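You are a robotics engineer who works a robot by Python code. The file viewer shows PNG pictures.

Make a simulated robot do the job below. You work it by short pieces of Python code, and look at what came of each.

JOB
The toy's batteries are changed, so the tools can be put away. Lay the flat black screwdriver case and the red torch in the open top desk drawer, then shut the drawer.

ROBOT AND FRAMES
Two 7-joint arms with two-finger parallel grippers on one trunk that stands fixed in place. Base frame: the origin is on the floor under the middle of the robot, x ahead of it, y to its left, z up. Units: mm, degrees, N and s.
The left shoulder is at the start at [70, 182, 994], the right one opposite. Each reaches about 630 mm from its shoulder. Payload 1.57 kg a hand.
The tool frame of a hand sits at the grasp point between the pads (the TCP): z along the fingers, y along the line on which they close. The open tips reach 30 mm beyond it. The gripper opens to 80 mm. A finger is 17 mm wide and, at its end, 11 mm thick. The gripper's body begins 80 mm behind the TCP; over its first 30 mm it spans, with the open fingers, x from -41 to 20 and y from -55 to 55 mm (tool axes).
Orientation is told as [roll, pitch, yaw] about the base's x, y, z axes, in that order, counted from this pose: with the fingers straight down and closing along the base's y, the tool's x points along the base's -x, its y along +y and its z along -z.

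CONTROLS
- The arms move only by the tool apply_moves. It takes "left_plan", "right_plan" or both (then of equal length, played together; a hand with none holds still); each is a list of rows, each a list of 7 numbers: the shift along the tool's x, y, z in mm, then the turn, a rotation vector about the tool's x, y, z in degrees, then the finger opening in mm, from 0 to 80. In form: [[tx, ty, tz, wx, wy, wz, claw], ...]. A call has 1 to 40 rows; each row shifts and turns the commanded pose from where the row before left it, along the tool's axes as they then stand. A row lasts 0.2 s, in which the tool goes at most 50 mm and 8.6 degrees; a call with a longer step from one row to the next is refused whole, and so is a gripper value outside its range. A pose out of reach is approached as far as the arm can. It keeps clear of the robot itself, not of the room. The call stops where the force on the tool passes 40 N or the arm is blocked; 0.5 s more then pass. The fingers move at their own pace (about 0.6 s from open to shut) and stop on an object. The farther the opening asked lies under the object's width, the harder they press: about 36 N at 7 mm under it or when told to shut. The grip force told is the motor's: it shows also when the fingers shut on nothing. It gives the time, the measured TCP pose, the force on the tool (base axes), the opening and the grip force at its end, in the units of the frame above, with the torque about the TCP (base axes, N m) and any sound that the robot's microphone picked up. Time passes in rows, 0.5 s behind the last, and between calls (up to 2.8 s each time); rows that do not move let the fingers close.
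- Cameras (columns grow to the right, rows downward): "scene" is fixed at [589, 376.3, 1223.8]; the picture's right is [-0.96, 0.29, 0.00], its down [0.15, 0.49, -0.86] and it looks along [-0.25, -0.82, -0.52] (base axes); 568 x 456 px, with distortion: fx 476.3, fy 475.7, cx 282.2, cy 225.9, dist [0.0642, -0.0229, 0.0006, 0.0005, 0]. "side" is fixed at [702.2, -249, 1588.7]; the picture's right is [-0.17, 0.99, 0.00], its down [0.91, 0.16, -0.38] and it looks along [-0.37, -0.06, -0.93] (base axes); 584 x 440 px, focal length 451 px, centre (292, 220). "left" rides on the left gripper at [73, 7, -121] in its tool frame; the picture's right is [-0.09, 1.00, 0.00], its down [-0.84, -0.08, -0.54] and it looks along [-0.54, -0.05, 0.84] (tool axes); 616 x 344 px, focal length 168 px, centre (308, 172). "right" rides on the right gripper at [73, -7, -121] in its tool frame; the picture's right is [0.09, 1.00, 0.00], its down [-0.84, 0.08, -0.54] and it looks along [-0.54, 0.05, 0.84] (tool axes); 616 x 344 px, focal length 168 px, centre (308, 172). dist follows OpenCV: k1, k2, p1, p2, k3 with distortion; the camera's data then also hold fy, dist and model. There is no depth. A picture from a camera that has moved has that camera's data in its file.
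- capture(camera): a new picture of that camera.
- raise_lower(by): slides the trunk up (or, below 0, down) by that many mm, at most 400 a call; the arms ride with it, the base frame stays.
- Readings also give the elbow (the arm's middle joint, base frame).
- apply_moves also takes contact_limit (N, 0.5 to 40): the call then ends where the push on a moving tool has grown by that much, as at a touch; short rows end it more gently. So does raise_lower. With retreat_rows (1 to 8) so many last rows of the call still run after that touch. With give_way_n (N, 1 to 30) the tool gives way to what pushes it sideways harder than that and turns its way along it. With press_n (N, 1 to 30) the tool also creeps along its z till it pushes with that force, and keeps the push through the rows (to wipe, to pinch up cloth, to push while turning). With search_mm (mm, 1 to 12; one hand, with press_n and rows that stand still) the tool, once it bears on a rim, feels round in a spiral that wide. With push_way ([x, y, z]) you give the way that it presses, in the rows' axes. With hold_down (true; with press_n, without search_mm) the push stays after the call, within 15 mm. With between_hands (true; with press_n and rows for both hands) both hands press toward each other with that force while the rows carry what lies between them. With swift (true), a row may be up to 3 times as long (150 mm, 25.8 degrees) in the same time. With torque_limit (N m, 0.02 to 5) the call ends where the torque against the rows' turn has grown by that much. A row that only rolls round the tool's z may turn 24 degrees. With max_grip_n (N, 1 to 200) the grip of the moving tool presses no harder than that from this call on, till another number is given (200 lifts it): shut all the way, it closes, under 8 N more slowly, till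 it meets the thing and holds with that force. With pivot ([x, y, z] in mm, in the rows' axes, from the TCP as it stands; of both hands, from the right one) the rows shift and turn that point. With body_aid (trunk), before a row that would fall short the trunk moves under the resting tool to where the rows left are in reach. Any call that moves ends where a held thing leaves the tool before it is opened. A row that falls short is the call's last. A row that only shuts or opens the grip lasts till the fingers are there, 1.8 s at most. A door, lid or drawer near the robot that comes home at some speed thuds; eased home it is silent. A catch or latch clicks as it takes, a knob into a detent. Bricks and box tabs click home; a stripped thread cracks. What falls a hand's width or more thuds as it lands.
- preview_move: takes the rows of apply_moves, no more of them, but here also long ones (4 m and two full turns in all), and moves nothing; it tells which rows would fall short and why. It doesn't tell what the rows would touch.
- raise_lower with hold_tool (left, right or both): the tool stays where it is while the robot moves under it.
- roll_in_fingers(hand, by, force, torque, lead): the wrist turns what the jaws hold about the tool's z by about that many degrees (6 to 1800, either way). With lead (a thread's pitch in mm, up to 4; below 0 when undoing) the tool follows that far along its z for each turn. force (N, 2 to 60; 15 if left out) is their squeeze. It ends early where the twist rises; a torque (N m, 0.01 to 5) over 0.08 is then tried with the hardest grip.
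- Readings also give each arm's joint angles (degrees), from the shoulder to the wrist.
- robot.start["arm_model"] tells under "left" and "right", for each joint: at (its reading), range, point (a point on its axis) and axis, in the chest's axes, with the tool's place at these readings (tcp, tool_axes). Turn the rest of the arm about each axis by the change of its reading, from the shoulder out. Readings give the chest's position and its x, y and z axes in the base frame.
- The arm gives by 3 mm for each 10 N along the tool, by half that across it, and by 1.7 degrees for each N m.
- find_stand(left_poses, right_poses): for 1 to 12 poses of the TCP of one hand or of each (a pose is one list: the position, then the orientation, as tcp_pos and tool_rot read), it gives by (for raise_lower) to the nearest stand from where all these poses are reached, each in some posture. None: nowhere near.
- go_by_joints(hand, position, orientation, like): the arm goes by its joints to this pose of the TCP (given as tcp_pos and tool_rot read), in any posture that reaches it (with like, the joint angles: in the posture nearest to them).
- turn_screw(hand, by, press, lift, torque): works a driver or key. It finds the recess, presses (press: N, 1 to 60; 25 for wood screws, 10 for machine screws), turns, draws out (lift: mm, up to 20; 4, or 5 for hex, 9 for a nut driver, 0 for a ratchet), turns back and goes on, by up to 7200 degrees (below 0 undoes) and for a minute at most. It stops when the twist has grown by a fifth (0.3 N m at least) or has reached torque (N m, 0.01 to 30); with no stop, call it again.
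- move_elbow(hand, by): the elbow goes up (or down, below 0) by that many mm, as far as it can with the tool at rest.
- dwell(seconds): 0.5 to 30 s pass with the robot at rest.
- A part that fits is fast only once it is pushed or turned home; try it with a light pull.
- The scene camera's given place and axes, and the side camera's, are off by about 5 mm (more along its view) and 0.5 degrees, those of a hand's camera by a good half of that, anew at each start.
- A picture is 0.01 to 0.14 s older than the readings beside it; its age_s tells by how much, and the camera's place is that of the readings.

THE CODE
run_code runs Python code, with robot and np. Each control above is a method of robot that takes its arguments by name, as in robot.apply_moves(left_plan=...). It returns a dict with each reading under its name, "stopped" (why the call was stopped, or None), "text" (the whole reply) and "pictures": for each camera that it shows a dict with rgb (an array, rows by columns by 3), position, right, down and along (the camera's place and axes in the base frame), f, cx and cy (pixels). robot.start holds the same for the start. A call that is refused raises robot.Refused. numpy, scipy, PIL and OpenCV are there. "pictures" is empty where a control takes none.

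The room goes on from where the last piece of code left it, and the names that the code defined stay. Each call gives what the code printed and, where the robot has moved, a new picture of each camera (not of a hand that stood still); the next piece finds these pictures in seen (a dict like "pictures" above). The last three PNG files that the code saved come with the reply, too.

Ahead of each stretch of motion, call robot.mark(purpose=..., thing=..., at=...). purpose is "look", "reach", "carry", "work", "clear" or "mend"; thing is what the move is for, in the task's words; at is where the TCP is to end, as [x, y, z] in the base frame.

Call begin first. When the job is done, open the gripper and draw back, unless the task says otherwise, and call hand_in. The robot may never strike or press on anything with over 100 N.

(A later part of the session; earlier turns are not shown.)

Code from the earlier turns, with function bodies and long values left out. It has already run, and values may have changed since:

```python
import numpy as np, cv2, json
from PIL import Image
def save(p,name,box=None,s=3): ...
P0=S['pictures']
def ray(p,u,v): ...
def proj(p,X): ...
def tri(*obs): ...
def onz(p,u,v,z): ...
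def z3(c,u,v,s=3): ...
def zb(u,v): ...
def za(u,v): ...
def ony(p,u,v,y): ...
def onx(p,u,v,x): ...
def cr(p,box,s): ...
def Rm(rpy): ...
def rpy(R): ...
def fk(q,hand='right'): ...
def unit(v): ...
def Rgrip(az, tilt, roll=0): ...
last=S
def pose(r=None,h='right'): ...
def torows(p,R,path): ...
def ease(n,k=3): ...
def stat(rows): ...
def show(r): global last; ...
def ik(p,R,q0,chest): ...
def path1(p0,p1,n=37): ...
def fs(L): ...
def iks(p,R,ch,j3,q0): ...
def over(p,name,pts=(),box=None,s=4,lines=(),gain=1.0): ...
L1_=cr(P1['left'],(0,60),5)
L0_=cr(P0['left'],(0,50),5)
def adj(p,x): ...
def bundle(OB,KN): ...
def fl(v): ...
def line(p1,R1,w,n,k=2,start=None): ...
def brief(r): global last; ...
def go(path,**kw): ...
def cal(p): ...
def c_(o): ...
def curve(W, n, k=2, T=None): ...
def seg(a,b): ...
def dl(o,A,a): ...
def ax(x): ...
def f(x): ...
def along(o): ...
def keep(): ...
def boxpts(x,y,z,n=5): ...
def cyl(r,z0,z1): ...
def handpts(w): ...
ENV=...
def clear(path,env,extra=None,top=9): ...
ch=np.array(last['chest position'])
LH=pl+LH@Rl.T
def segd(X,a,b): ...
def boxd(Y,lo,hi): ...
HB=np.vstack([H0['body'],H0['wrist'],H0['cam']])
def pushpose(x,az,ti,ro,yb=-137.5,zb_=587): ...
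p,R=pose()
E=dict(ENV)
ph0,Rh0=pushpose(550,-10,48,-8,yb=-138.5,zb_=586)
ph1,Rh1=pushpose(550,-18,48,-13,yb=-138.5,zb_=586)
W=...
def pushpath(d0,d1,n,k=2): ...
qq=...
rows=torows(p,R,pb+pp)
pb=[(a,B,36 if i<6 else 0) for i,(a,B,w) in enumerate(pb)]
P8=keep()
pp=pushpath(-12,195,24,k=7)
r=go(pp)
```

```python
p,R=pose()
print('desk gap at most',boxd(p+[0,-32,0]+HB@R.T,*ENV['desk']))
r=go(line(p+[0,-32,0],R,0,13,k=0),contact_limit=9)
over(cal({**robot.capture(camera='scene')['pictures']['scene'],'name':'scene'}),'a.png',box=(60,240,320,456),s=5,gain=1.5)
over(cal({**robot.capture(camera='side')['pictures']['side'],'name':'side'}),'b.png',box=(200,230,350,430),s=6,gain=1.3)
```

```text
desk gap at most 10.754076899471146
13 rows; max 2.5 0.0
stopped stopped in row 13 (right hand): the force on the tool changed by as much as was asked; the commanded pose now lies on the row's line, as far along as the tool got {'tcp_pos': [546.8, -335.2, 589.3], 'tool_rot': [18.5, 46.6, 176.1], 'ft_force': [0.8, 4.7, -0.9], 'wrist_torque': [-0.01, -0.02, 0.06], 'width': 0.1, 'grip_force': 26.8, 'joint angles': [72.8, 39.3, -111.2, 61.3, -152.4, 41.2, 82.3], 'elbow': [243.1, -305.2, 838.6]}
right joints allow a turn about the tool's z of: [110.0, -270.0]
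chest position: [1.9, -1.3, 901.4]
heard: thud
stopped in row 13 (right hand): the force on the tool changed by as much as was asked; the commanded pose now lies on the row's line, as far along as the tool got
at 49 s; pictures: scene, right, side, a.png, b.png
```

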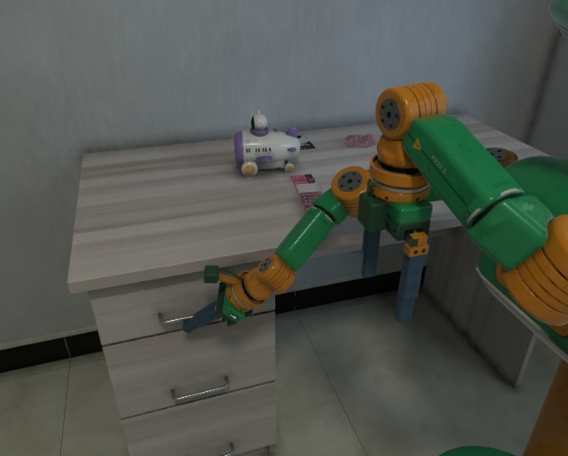

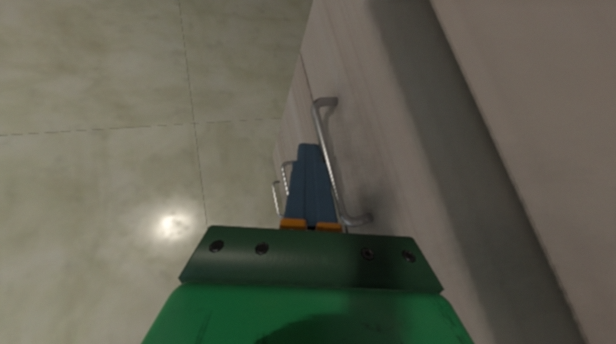

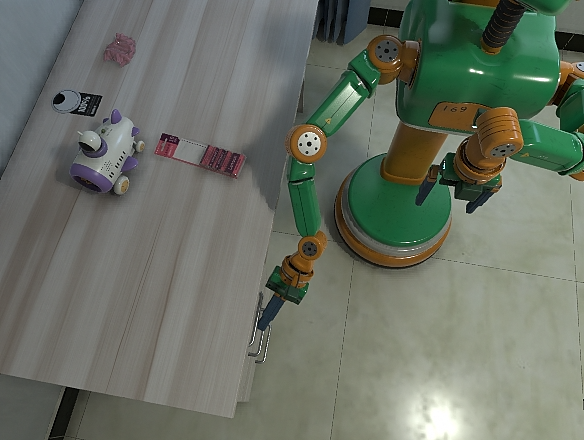

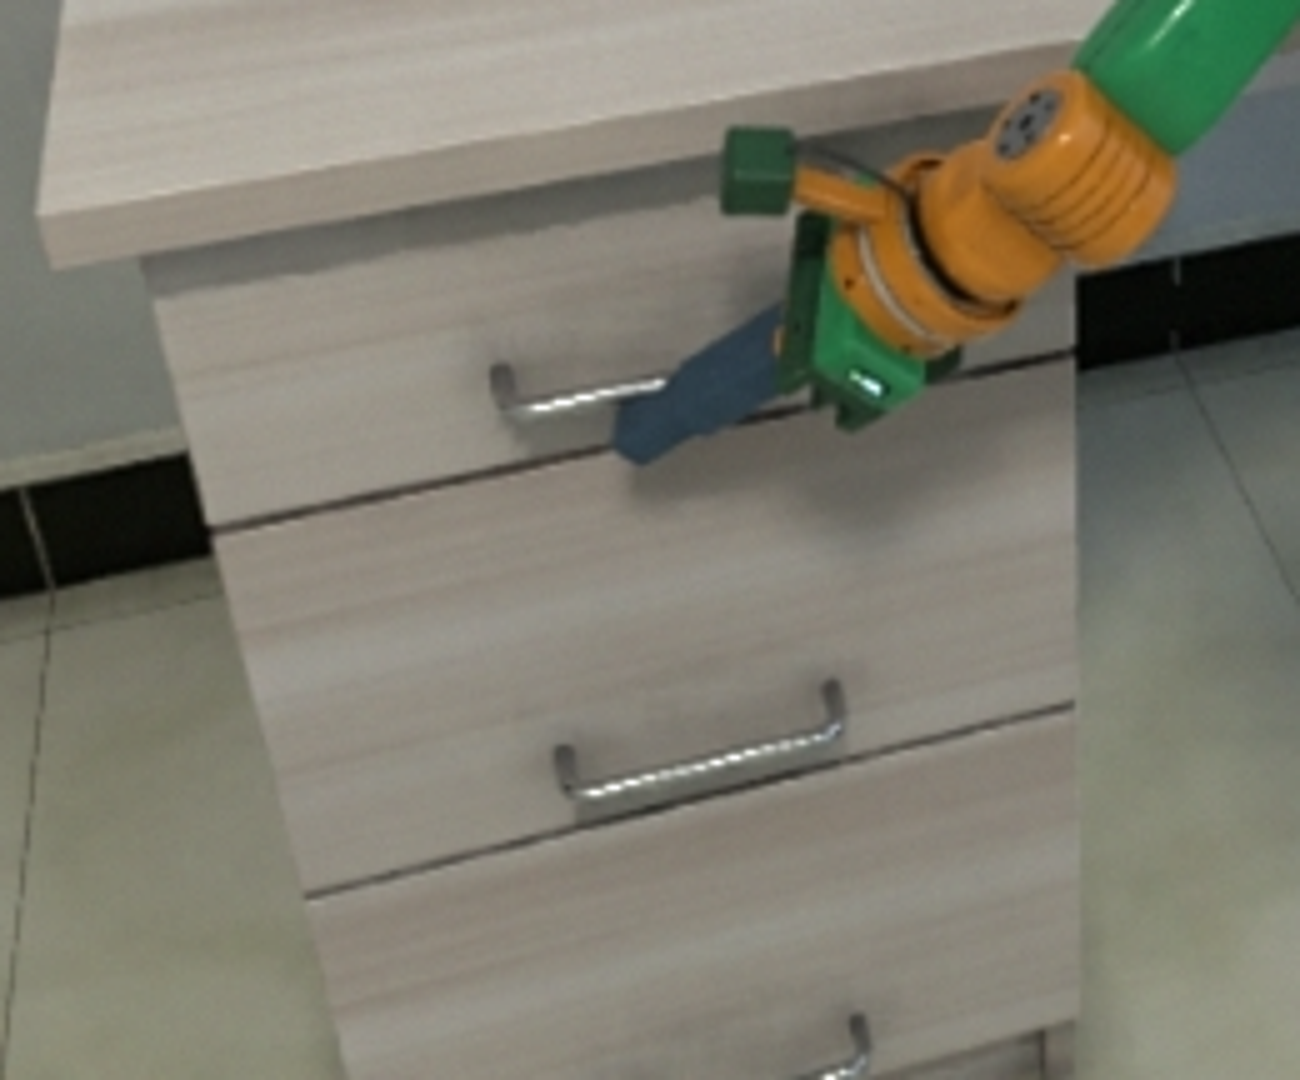

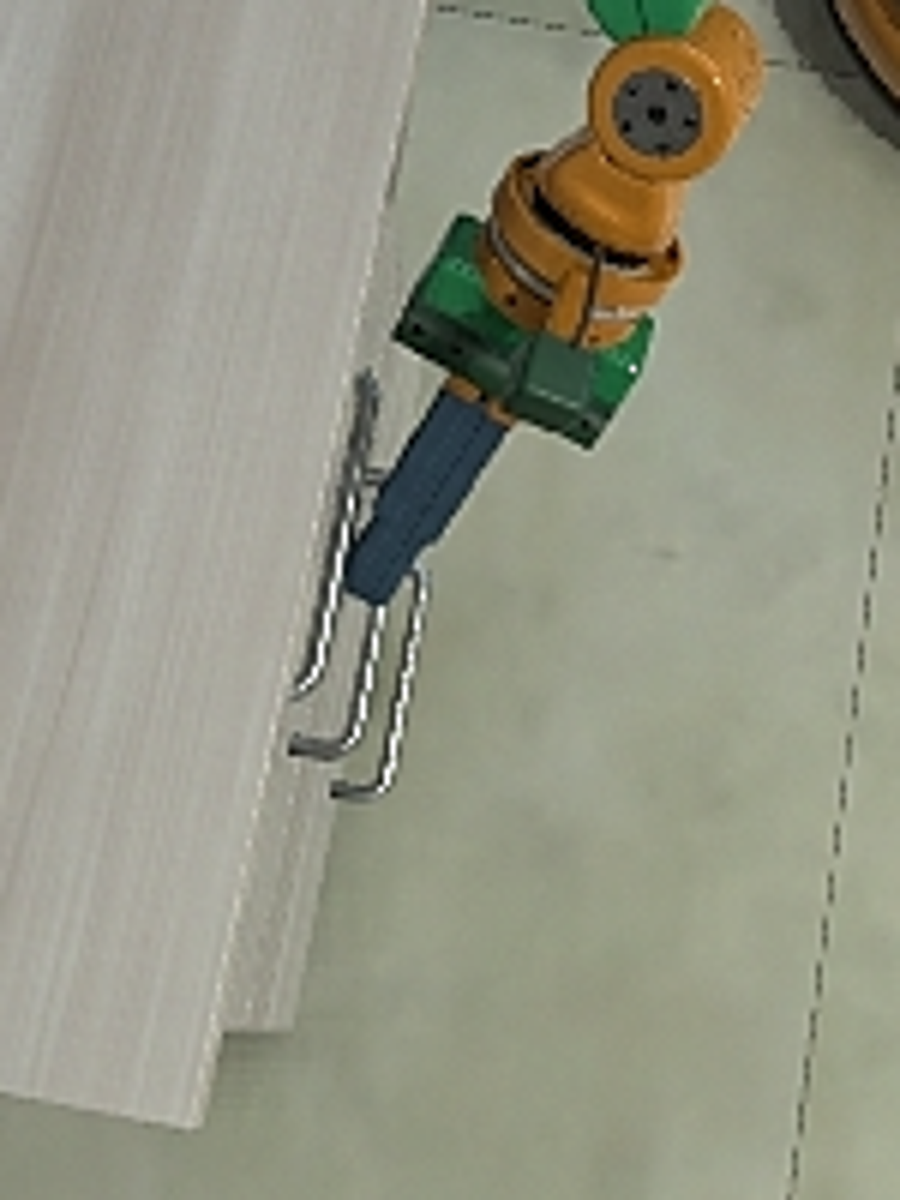

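```python
end=np.array([520,-225,665.])
pe=line(end,Rgrip(-5,44,-4),0,9)
pe=[(a,B,0 if i<4 else 80) for i,(a,B,w) in enumerate(pe)]
print([round(segd(LH,np.array(last['right_elbow'])+[10,40,20],a-210*B[:,2])-40) for a,B,w in pe[-1:]])
clear(pe,{'desk':ENV['desk'],'handle':([482,-387,581],[611,-354,591])},None,4)
robot.mark(purpose="clear",thing="top desk drawer",at=fl(end))
r=go(pe)
a=robot.capture(camera='scene')['pictures']['scene'];b=robot.capture(camera='side')['pictures']['side']
over(a,'a.png',box=(60,100,400,456),s=4,gain=1.4)
Image.fromarray(np.hstack([P0['side']['rgb'][20:220,30:270],b['rgb'][20:220,30:270]])).resize((1440,600),Image.BICUBIC).save('b.png')
```

```text
[84]
[(('fingers', 'handle'), (2.8, 0)), (('body', 'desk'), (17.1, 0)), (('wrist', 'desk'), (29.8, 0)), (('fingers', 'desk'), (37.3, 4))]
9 rows; max 19.5 2.18
stopped None {'tcp_pos': [519.3, -226.8, 666.0], 'tool_rot': [5.9, 43.9, 178.7], 'ft_force': [-0.4, -0.8, -0.2], 'wrist_torque': [-0.01, 0.01, 0.02], 'width': 79.6, 'grip_force': 0.1, 'joint angles': [86.9, 47.5, -107.8, 95.7, -141.8, 54.6, 76.2], 'elbow': [232.8, -327.4, 886.0]}
right joints allow a turn about the tool's z of: [140.0, -270.0]
chest position: [3.4, -0.9, 902.0]
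at 51 s; pictures: scene, right, side, a.png, b.png
```

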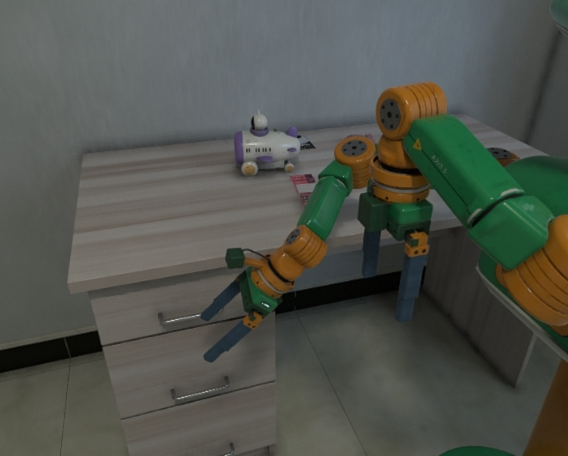

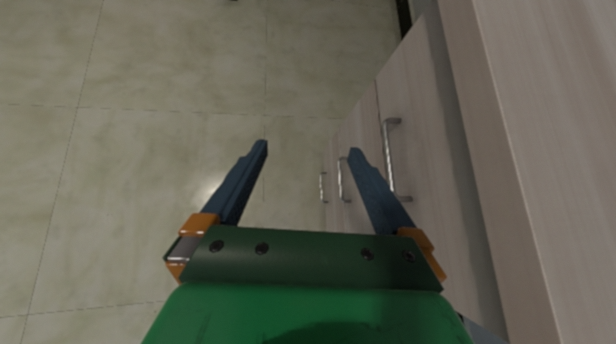

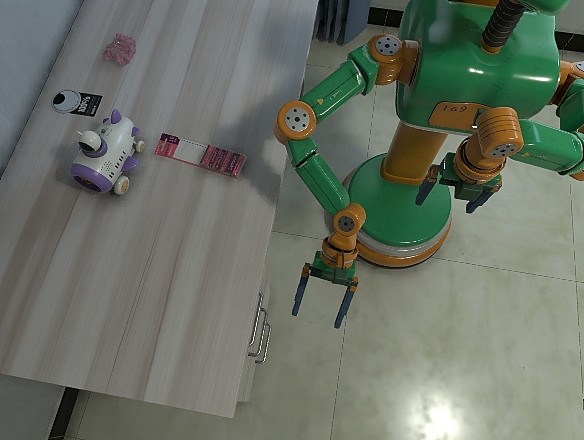

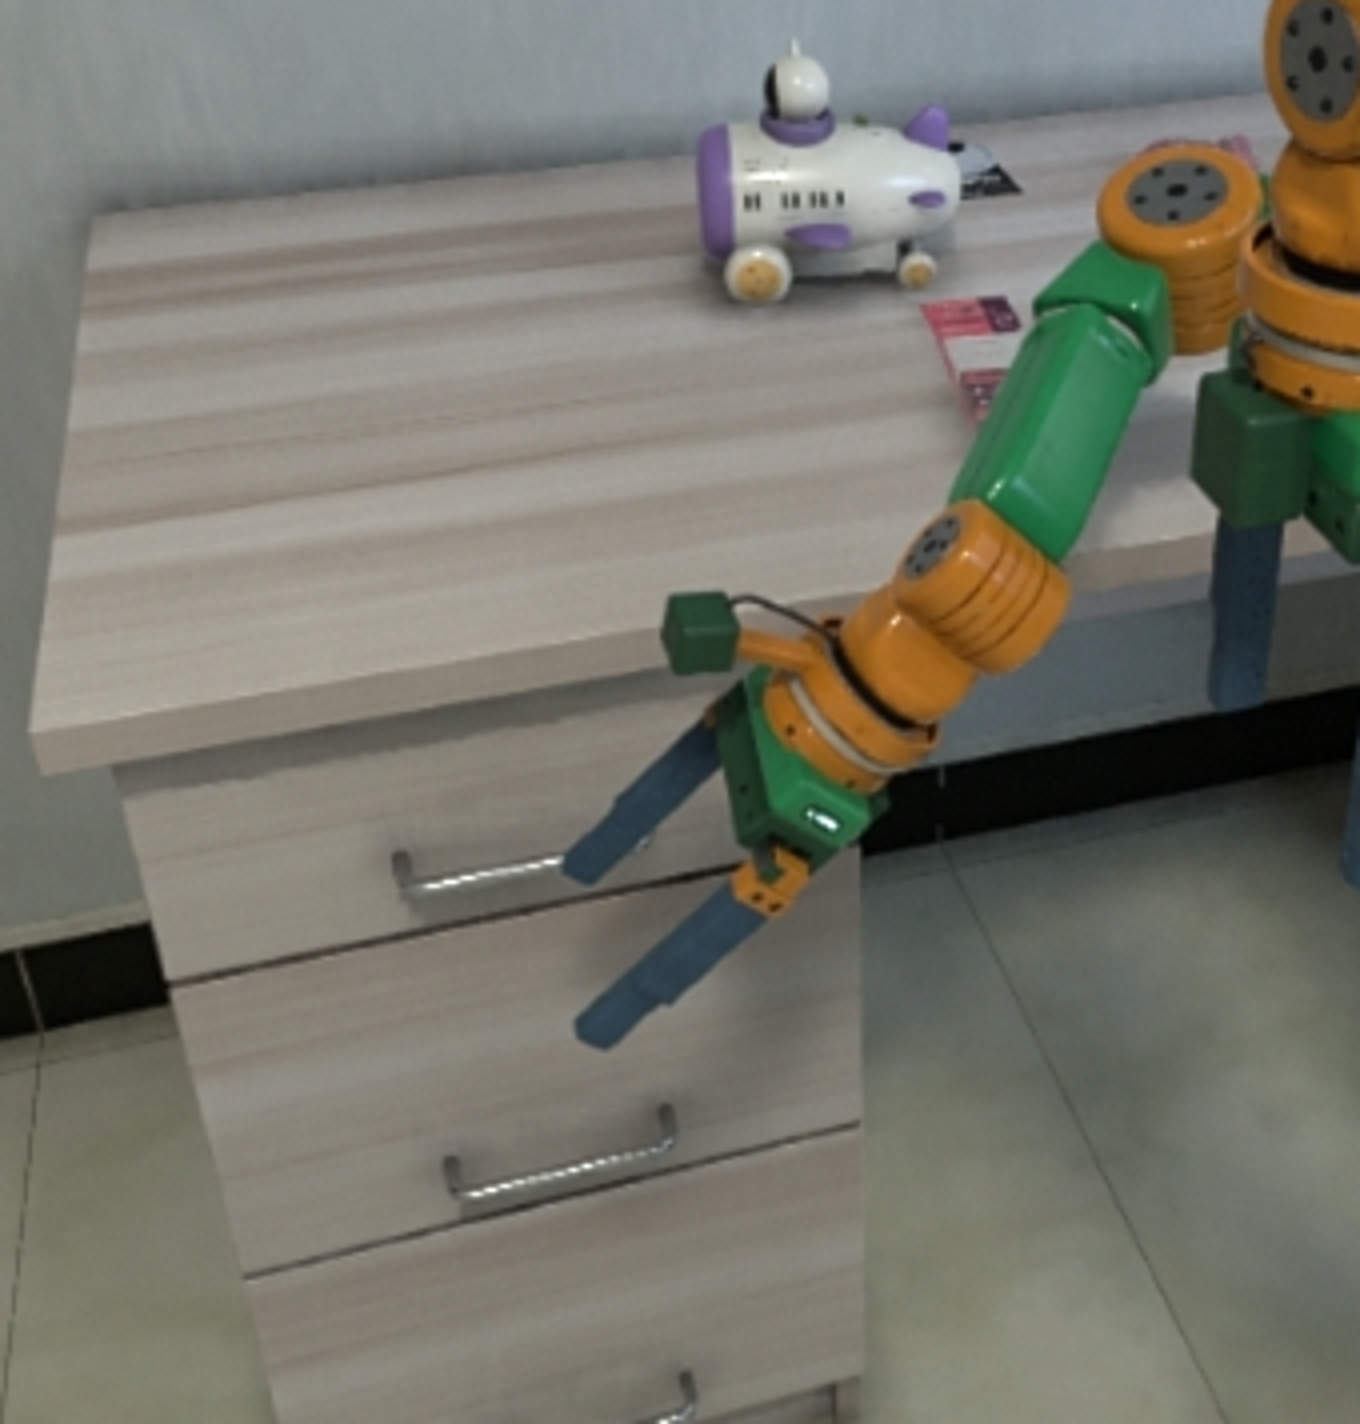

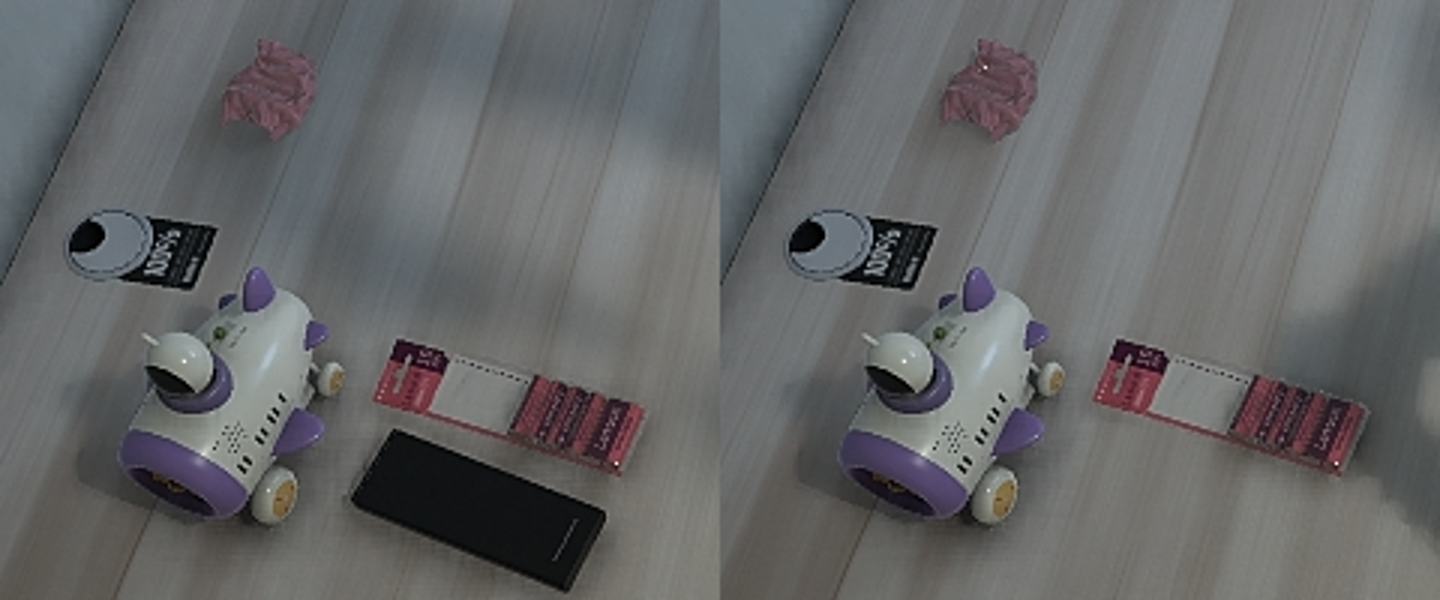

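Request:
hand_in()

```text
Handed in.
```

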